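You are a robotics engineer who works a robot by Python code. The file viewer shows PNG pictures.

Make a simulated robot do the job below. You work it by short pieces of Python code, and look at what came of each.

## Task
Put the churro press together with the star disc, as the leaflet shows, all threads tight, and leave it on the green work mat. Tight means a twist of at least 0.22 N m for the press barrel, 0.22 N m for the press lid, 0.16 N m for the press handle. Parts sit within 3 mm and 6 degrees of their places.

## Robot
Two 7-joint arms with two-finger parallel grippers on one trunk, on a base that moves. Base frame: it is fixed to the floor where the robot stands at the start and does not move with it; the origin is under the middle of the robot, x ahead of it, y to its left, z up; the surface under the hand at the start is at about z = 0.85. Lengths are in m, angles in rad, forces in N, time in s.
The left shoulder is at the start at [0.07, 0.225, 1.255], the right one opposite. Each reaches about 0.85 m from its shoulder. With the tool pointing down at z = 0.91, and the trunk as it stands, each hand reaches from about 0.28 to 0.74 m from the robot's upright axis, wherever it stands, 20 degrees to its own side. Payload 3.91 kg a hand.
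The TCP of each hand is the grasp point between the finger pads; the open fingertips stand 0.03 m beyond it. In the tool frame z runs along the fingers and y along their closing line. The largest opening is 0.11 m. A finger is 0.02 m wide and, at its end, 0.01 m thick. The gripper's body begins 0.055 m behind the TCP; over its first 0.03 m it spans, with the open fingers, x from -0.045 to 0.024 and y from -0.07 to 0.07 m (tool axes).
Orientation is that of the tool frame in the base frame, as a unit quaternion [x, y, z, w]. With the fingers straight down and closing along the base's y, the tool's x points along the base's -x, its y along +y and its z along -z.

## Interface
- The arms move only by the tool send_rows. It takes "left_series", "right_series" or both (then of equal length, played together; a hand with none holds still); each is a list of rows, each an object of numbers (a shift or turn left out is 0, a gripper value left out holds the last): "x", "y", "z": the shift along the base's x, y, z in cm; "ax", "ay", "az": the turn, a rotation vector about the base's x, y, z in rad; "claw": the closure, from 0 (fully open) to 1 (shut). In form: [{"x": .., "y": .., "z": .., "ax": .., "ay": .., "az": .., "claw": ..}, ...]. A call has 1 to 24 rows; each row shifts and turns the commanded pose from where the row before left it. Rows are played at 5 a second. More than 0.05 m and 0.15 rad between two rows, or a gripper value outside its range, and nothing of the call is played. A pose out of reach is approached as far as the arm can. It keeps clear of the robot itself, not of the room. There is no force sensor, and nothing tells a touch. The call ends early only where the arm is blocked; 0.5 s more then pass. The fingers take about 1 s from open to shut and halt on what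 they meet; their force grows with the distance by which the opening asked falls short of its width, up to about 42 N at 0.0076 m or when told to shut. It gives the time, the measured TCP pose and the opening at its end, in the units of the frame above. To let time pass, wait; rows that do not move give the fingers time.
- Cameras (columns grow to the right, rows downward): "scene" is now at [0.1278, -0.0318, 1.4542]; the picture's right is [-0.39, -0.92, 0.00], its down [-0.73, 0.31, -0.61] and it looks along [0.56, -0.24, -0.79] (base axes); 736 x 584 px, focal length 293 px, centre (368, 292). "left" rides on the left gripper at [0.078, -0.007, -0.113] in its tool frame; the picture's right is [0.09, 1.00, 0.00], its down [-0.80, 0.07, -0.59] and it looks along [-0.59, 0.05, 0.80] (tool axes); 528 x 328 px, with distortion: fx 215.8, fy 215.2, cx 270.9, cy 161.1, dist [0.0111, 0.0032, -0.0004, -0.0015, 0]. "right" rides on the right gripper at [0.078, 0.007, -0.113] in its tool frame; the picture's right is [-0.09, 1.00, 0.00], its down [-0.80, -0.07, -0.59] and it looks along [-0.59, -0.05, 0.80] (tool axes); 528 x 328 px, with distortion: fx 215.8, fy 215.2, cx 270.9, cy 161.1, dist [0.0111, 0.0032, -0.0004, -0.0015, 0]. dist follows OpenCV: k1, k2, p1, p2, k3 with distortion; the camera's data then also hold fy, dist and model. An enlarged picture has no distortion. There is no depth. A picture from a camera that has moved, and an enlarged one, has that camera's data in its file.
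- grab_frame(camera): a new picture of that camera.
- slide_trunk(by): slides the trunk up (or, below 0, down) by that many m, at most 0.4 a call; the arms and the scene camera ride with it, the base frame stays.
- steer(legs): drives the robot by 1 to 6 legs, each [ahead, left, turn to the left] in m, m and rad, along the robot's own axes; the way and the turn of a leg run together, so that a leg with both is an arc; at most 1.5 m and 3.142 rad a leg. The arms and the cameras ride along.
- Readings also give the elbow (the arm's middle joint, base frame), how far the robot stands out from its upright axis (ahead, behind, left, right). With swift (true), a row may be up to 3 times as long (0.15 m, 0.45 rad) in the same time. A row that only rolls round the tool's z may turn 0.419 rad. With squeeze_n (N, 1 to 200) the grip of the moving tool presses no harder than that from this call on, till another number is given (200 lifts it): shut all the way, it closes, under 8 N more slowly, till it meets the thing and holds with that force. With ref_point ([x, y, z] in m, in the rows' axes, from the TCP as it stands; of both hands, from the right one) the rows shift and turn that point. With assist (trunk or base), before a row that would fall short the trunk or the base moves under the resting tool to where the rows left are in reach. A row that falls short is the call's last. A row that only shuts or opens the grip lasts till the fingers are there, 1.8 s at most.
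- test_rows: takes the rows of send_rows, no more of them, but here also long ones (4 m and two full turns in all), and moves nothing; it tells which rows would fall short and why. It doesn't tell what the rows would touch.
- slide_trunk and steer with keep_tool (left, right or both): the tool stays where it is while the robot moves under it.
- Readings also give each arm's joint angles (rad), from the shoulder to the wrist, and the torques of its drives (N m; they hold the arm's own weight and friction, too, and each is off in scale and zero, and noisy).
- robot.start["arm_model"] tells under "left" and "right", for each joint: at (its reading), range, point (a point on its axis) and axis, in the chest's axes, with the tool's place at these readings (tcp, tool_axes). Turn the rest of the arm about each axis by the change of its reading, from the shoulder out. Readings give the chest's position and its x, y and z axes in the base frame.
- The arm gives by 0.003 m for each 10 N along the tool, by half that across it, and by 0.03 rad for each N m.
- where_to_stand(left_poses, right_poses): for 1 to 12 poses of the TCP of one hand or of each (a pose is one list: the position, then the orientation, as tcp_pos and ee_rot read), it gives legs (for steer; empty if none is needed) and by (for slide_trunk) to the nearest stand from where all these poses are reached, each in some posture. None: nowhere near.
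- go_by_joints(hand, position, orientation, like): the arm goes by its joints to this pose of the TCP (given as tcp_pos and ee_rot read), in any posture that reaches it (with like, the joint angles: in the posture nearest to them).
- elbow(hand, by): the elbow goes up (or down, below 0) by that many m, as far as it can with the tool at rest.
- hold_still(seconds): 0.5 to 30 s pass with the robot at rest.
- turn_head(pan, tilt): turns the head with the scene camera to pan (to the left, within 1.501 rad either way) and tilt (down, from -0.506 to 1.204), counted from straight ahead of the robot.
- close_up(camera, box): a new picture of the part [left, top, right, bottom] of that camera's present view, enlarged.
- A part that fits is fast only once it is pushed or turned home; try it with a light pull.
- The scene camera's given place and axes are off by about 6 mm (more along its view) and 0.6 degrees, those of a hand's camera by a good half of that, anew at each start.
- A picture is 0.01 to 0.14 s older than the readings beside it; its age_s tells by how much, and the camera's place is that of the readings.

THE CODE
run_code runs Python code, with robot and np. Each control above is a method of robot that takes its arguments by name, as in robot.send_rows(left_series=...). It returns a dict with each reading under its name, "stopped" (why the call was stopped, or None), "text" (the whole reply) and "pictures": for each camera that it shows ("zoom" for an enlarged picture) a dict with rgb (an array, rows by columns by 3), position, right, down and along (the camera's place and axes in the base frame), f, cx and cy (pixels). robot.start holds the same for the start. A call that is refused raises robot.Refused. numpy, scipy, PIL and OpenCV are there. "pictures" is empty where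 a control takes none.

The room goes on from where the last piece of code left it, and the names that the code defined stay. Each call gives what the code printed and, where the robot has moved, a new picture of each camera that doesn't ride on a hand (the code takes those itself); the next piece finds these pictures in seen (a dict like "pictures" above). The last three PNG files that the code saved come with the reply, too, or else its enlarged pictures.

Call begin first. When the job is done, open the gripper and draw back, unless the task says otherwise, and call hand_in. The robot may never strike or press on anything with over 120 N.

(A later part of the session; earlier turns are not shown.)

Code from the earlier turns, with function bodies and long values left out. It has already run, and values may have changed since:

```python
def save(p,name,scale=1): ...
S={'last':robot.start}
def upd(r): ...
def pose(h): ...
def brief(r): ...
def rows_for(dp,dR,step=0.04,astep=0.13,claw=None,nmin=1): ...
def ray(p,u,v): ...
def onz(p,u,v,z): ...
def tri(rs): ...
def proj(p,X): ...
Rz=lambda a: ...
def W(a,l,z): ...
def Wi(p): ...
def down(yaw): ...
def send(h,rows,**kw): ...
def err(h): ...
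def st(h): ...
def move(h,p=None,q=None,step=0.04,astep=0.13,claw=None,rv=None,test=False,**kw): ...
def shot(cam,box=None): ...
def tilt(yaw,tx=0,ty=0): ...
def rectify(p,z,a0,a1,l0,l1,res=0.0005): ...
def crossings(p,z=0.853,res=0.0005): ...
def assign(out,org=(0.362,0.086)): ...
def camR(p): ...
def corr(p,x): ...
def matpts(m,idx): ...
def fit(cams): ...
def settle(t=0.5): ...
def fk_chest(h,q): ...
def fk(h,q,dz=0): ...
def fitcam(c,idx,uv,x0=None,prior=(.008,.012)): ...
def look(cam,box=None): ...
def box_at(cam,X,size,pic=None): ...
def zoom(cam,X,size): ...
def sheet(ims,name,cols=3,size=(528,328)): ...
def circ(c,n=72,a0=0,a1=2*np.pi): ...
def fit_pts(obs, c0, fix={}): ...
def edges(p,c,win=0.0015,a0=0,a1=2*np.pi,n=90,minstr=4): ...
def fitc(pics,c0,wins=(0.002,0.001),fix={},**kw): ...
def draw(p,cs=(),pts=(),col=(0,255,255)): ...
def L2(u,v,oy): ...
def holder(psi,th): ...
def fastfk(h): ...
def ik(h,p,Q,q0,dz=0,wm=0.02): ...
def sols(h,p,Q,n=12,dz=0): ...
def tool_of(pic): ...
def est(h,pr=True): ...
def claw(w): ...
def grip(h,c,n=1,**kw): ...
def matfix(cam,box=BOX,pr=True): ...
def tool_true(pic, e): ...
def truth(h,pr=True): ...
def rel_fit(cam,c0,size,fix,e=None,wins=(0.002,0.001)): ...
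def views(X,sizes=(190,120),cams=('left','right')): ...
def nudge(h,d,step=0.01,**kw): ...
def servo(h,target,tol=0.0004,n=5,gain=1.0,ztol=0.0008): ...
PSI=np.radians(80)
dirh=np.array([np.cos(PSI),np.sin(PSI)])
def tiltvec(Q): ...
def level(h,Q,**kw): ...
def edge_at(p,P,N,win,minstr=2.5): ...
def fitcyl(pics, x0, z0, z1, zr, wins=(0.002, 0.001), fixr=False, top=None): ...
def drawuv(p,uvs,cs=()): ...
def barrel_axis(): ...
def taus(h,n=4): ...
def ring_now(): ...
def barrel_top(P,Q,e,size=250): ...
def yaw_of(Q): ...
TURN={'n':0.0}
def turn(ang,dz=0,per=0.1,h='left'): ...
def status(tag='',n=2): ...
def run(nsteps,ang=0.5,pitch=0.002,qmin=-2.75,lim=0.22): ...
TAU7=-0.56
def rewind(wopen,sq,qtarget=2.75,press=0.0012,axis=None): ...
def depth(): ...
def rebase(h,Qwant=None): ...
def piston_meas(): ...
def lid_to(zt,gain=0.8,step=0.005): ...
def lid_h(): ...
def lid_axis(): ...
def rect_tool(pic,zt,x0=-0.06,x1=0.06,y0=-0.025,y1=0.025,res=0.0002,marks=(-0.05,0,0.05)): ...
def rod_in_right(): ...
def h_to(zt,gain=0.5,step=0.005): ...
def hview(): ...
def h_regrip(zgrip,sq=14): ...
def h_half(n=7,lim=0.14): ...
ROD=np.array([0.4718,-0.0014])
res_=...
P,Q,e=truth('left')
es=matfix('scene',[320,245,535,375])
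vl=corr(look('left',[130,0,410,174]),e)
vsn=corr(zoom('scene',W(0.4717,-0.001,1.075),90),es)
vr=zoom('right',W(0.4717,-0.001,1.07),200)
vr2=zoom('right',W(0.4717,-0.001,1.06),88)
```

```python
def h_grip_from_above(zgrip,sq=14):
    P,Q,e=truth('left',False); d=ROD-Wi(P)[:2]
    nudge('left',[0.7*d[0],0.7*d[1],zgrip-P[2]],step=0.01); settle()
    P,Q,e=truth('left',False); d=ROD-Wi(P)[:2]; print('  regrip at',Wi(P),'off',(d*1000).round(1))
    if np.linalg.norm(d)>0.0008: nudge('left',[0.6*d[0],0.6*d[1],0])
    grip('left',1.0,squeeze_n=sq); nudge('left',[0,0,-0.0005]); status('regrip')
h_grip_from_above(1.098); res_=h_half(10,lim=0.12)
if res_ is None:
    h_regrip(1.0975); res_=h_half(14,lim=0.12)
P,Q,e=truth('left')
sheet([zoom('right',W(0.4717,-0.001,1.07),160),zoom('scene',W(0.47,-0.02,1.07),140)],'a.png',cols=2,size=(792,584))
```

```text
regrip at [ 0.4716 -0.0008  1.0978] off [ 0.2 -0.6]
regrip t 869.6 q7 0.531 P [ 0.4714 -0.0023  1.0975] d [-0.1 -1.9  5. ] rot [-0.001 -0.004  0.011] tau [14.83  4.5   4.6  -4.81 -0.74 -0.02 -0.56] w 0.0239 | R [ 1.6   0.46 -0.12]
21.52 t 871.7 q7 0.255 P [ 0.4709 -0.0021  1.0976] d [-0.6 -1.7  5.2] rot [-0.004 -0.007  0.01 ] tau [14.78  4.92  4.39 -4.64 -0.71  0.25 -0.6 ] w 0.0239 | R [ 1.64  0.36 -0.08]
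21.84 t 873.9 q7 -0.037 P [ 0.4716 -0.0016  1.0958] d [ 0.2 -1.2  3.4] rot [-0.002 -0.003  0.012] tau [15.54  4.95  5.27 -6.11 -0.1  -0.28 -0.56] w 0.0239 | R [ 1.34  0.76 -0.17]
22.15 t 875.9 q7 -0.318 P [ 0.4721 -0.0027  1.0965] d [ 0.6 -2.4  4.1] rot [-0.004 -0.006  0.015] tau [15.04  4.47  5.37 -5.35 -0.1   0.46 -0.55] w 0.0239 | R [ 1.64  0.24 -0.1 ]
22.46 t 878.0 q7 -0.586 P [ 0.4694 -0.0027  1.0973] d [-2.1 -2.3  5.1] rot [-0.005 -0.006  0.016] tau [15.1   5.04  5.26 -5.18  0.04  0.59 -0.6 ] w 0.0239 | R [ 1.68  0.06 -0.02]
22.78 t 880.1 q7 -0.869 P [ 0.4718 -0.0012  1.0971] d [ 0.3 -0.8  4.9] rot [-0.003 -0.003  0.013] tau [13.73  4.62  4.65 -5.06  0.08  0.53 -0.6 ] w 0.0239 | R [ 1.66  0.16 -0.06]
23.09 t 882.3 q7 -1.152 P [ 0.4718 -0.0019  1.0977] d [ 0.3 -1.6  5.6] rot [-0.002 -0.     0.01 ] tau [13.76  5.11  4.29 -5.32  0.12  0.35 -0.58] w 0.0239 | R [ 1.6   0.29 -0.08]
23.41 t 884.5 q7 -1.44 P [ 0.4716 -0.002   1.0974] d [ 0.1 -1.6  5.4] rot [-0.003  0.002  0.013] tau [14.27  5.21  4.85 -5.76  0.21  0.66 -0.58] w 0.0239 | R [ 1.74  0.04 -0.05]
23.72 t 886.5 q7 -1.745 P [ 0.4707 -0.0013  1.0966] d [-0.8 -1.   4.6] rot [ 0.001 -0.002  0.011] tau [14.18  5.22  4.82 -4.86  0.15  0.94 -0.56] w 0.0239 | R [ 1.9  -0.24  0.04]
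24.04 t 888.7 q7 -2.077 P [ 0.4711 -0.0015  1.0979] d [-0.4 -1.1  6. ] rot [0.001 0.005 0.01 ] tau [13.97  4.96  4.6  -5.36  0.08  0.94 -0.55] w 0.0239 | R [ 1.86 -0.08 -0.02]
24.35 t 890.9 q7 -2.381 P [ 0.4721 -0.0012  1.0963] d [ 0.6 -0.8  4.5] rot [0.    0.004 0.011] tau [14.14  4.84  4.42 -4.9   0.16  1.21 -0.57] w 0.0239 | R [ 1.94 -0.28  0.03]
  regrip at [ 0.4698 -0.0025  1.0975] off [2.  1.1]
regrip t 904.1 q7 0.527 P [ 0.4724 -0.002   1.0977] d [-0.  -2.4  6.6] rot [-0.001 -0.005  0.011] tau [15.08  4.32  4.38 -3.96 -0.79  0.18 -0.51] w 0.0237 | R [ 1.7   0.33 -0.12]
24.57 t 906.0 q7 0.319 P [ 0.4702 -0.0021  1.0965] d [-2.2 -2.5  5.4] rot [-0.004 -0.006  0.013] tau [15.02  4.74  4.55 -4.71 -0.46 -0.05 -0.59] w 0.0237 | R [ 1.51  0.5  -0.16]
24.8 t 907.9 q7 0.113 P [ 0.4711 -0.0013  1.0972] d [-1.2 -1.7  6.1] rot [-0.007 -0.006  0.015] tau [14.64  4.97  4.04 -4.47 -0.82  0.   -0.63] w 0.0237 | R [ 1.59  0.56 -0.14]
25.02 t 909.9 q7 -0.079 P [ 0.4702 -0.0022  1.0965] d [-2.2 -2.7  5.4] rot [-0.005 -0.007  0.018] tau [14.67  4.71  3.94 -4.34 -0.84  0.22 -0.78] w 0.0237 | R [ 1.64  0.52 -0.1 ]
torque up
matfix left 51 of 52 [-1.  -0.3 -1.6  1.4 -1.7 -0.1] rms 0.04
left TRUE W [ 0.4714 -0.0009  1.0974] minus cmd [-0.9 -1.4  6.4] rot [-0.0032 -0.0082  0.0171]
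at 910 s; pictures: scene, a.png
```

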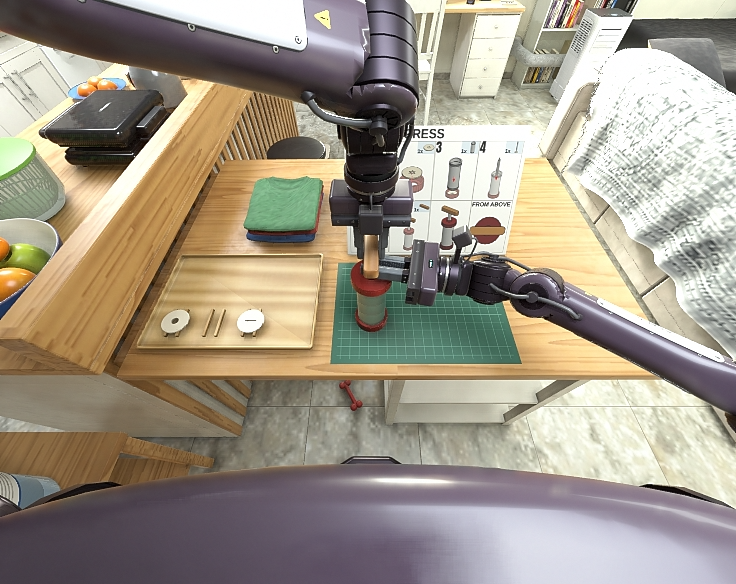

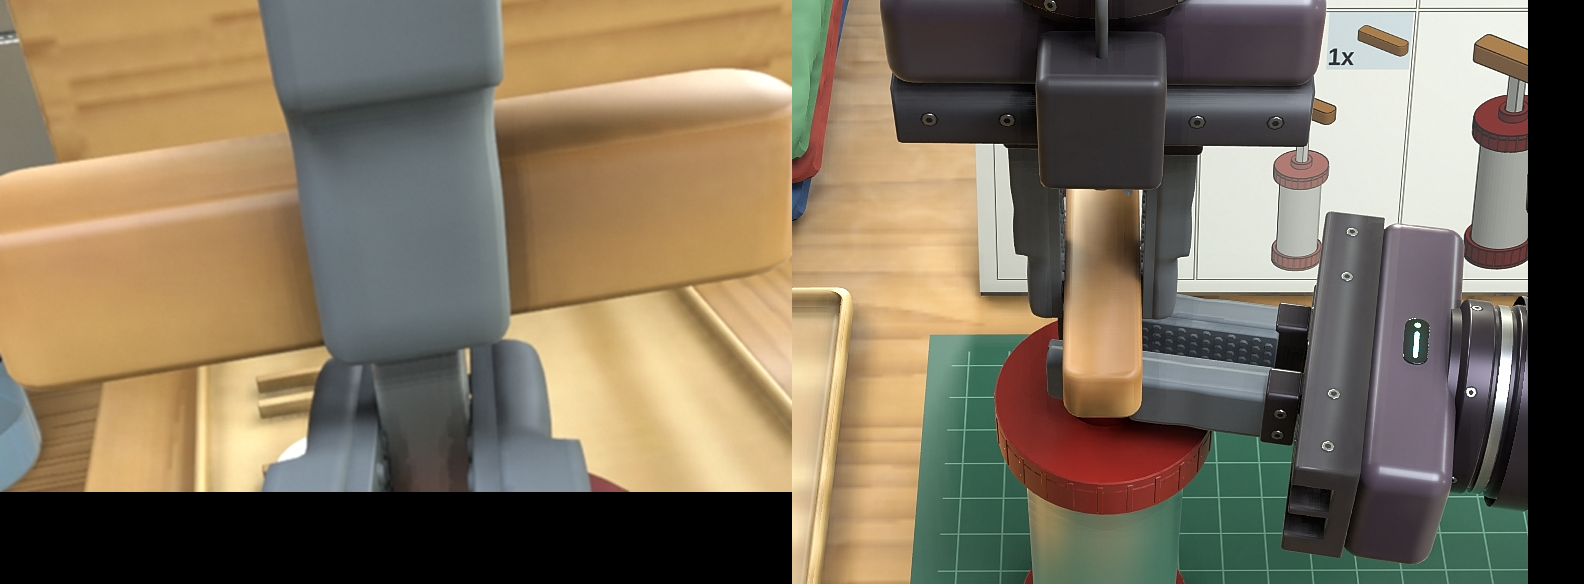

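```python
grip('left',1.0,squeeze_n=22); status('22N',n=3)
for i in range(8):
    turn(0.035,per=0.02); TURN['n']+=0.035; P,Q,T=status(round(TURN['n'],2),n=4); print('   right width',S['last']['right_width'])
    if T[6]-TAU7<-0.36 or S['last']['right_width']>0.0125: break
sheet([zoom('right',W(0.4717,-0.001,1.06),160),zoom('scene',W(0.47,-0.02,1.07),140)],'a.png',cols=2,size=(792,584))
```

```text
22N t 911.9 q7 -0.075 P [ 0.4708 -0.0019  1.0975] d [-1.5 -2.3  6.5] rot [-0.004 -0.008  0.02 ] tau [14.38  4.79  3.88 -4.49 -0.78  0.17 -0.7 ] w 0.0235 | R [ 1.66  0.45 -0.08]
25.06 t 914.5 q7 -0.108 P [ 0.4709 -0.0004  1.0968] d [-1.5 -0.9  5.8] rot [-0.007 -0.008  0.018] tau [14.42  5.07  3.88 -4.16 -0.85  0.18 -0.84] w 0.0235 | R [ 1.63  0.54 -0.1 ]
   right width 0.0109
25.09 t 917.1 q7 -0.138 P [ 0.4709 -0.0004  1.0967] d [-1.4 -0.9  5.7] rot [-0.006 -0.006  0.023] tau [14.76  5.22  3.31 -4.77 -0.83 -0.19 -0.84] w 0.0235 | R [ 1.52  0.75 -0.17]
   right width 0.011
25.13 t 920.0 q7 -0.173 P [ 0.4717 -0.0004  1.0963] d [-0.7 -0.9  5.3] rot [-0.008 -0.007  0.021] tau [13.44  4.66  3.27 -4.04 -0.69  0.07 -0.86] w 0.0235 | R [ 1.52  0.74 -0.13]
   right width 0.011
25.16 t 922.6 q7 -0.202 P [ 0.4702 -0.0006  1.0979] d [-2.1 -1.1  6.9] rot [-0.007 -0.005  0.021] tau [13.65  4.48  3.18 -4.16 -0.68  0.1  -0.83] w 0.0235 | R [ 1.57  0.68 -0.12]
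   right width 0.011
25.2 t 925.3 q7 -0.234 P [ 0.4716 -0.0005  1.0965] d [-0.7 -0.9  5.5] rot [-0.008 -0.005  0.022] tau [14.61  4.94  3.74 -4.74 -0.68 -0.11 -0.98] w 0.0235 | R [ 1.51  0.88 -0.18]
   right width 0.011
at 925 s; pictures: scene, a.png
```

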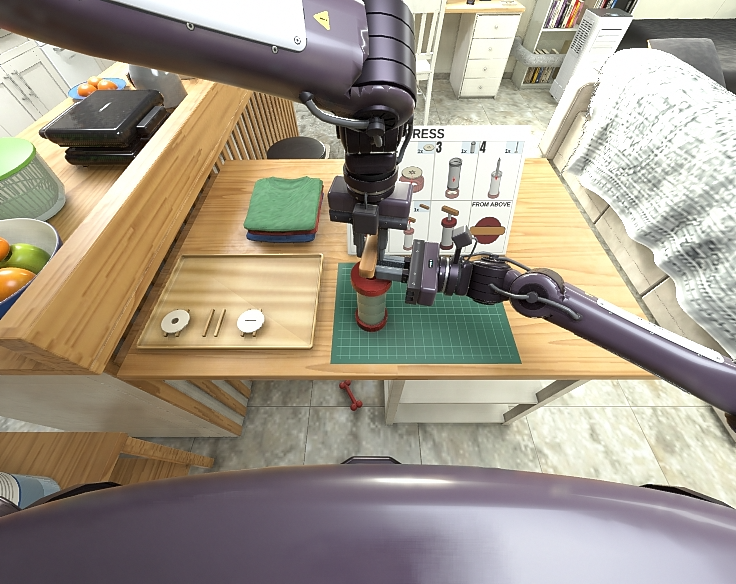

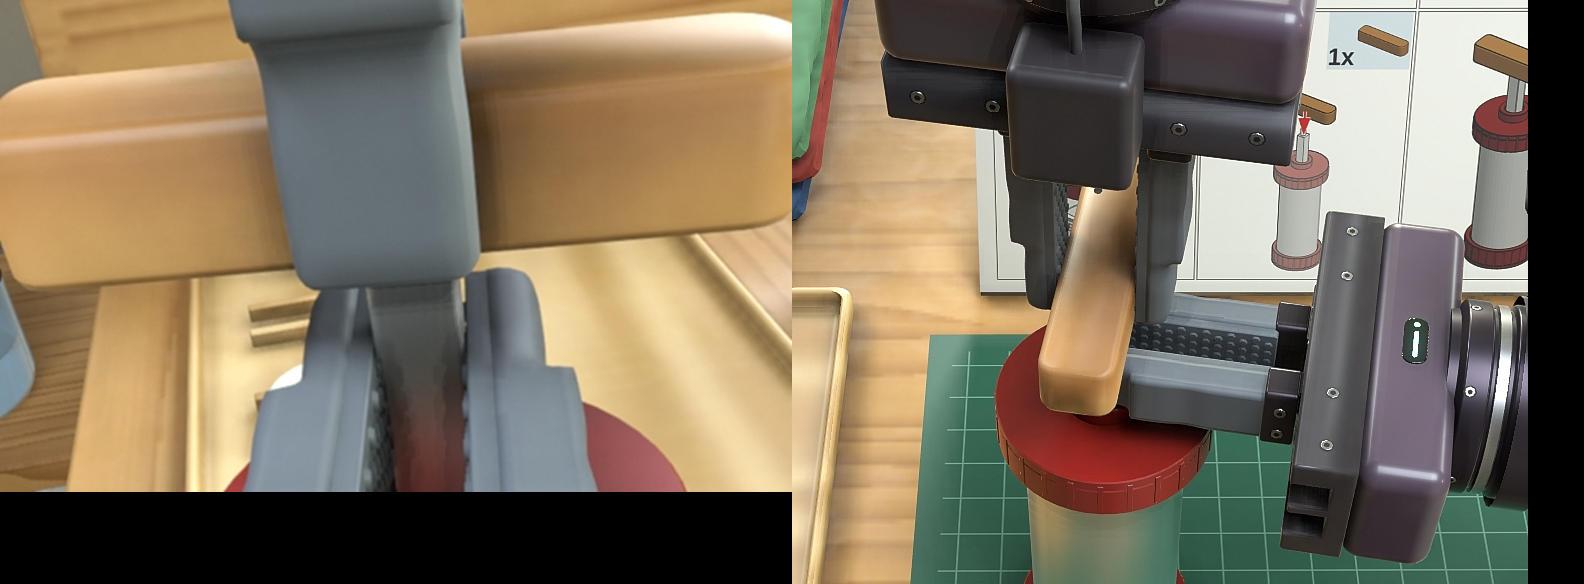

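```python
grip('left',claw(0.05)); status('open'); rebase('left')
nudge('left',[0,0,0.06],step=0.015)
grip('right',claw(0.045)); settle(); rebase('right')
nudge('right',np.r_[-0.11*dirh,0.0],step=0.015)
move('left',W(0.45,0.18,1.17),down(-np.pi*0.75),step=0.03); grip('left',0.0)
move('right',W(0.44,-0.17,0.98),holder(PSI,0.0),step=0.02); grip('right',0.0); settle(1.0); st('left'); st('right')
es=matfix('scene',[320,245,535,375])
f1=corr(zoom('scene',W(0.471,-0.001,0.98),130),es); f2=zoom('right',W(0.471,-0.001,0.97),300); f3=zoom('right',W(0.471,-0.001,1.06),110); f4=look('scene',[120,170,400,380])
lc=fitc([corr(zoom('scene',W(0.4717,-0.001,1.015),80),es)],[0.4717,-0.001,1.0136,0.0388],fix={3:0.0389},wins=(0.002,0.001,0.0006))
sheet([f1,f2,f3,f4],'a.png',cols=2,size=(792,584))
```

```text
open t 927.1 q7 -0.244 P [0.4721 0.0003 1.0975] d [-0.3 -0.1  6.5] rot [-0.008 -0.002  0.015] tau [15.46  4.54  5.14 -5.65 -0.16 -0.11 -0.54] w 0.05 | R [ 1.4   0.64 -0.13]
left t 939.9 W [0.4503 0.1761 1.1684] err mm [-0.6 -3.9 -1.6] rot [ 0.008  0.    -0.001] w 0.1101 
   q [2.541, 0.59, -2.231, 1.892, -1.309, 0.712, 0.346] tau [12.96, -0.33, 5.42, -5.61, -0.15, -0.1, -0.55] elb [0.229 0.379 1.46 ]
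right t 939.9 W [ 0.4397 -0.17    0.978 ] err mm [-0.3  0.1 -2. ] rot [ 0.002 -0.002 -0.001] w 0.1098 
   q [0.44, 1.237, -1.031, 1.759, -0.117, 0.953, -2.304] tau [9.09, 9.12, 7.97, 3.36, 1.18, 0.76, -0.14] elb [ 0.124 -0.502  1.157]
matfix scene 160 of 161 [-0.2  0.1  0.1  0.1  0.3 -0.3] rms 0.1
circle [ 0.4724 -0.0021  1.0139  0.0389] med 0.05 n [79]
at 940 s; pictures: scene, a.png
```

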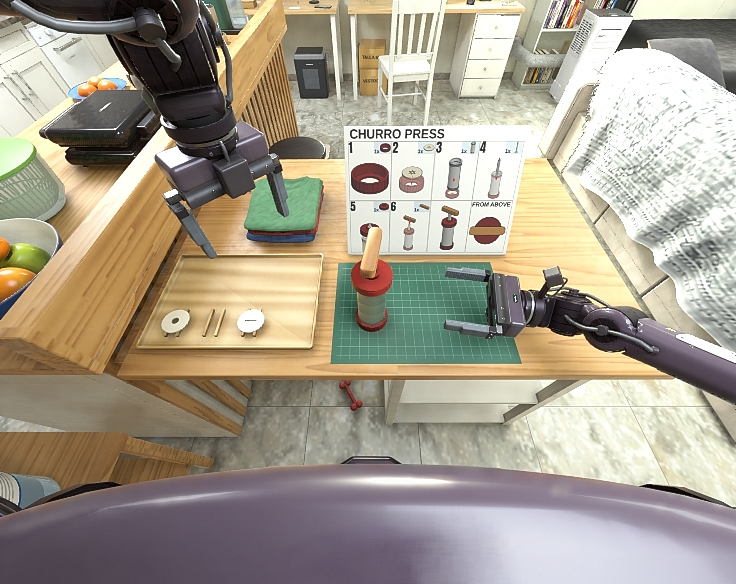

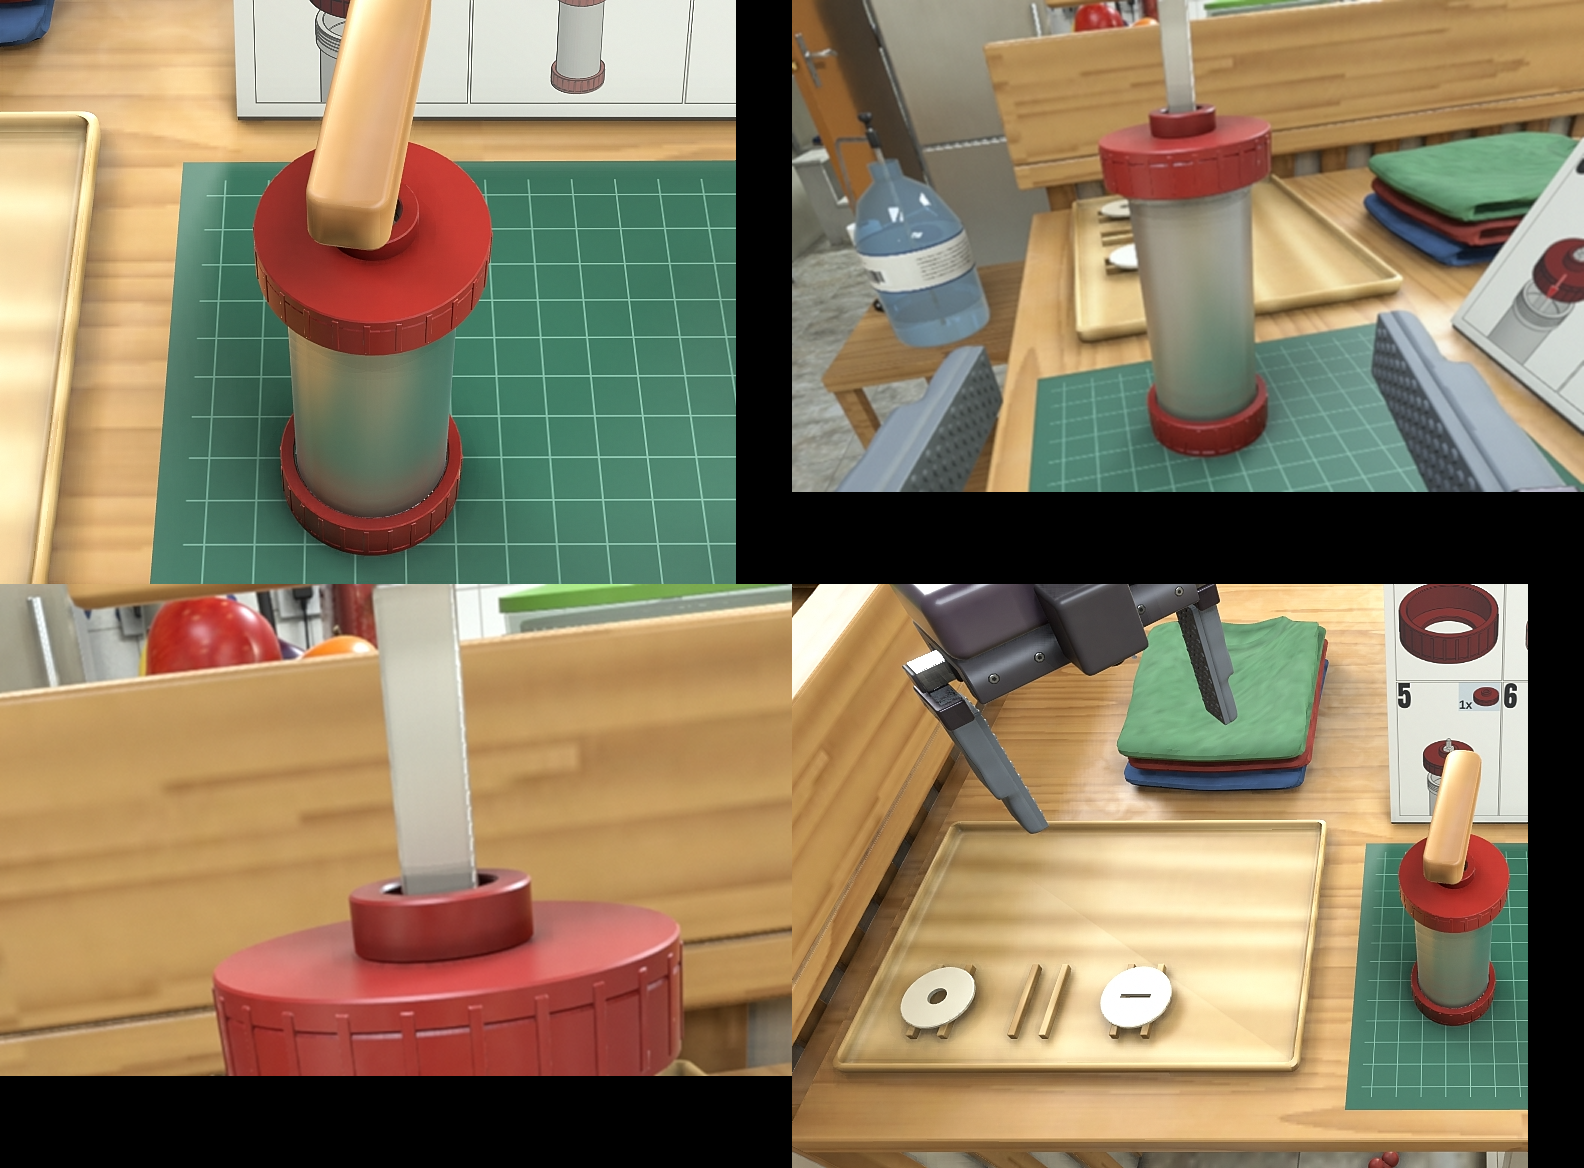

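```python
move('right',W(0.44,-0.17,1.015),holder(PSI,np.radians(-15)),step=0.02); settle(1.0)
g1=zoom('right',W(0.472,-0.002,1.06),110); g2=zoom('right',W(0.472,-0.002,0.99),330)
sheet([draw(g1,[],[W(0.4724,-0.002,1.0625)]),g2],'a.png',cols=2,size=(792,492))
```

```text
at 942 s; pictures: scene, a.png
```

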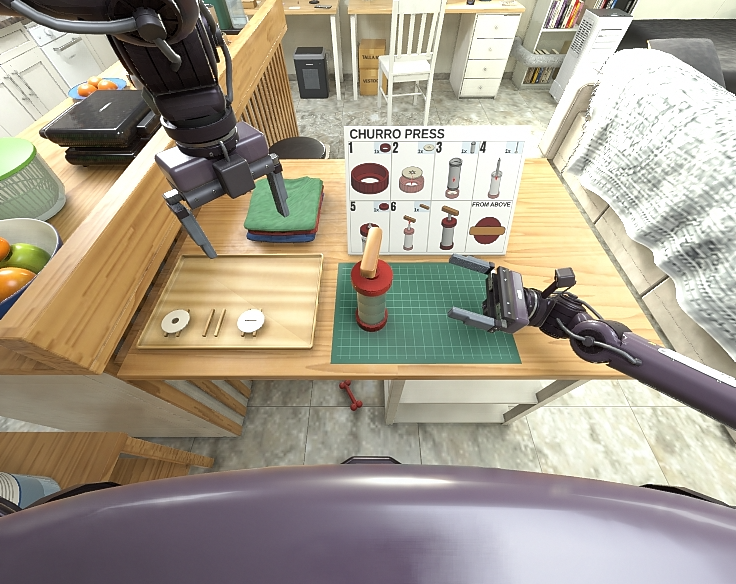

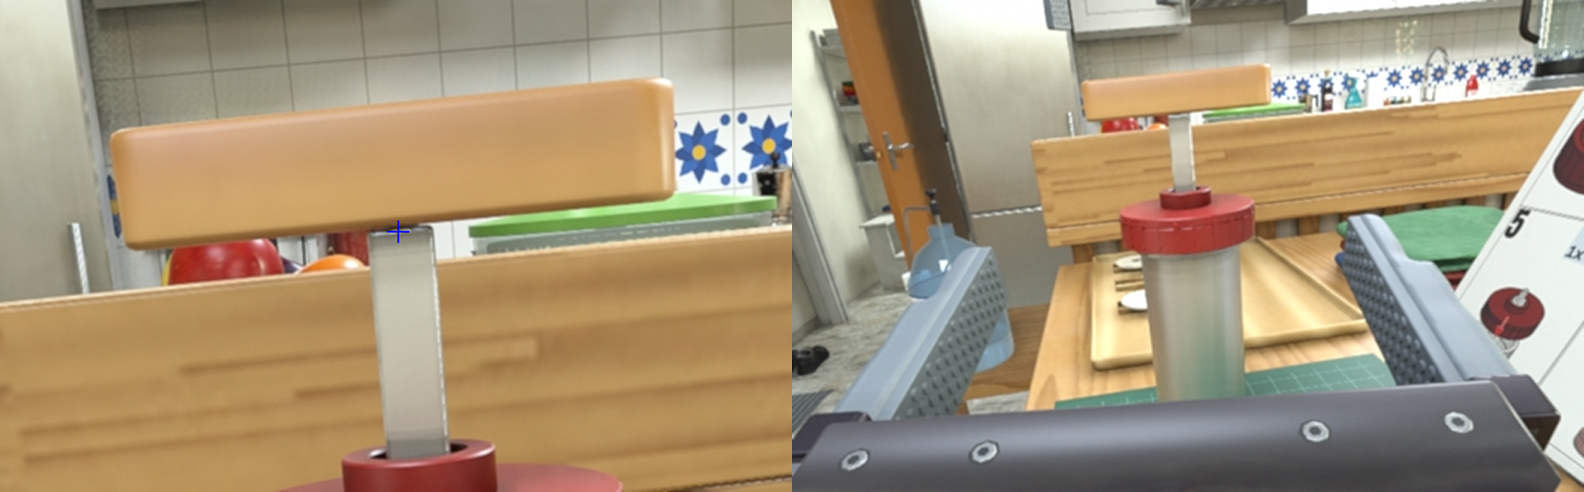

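Request:
hand_in()

```text
Handed in.
```

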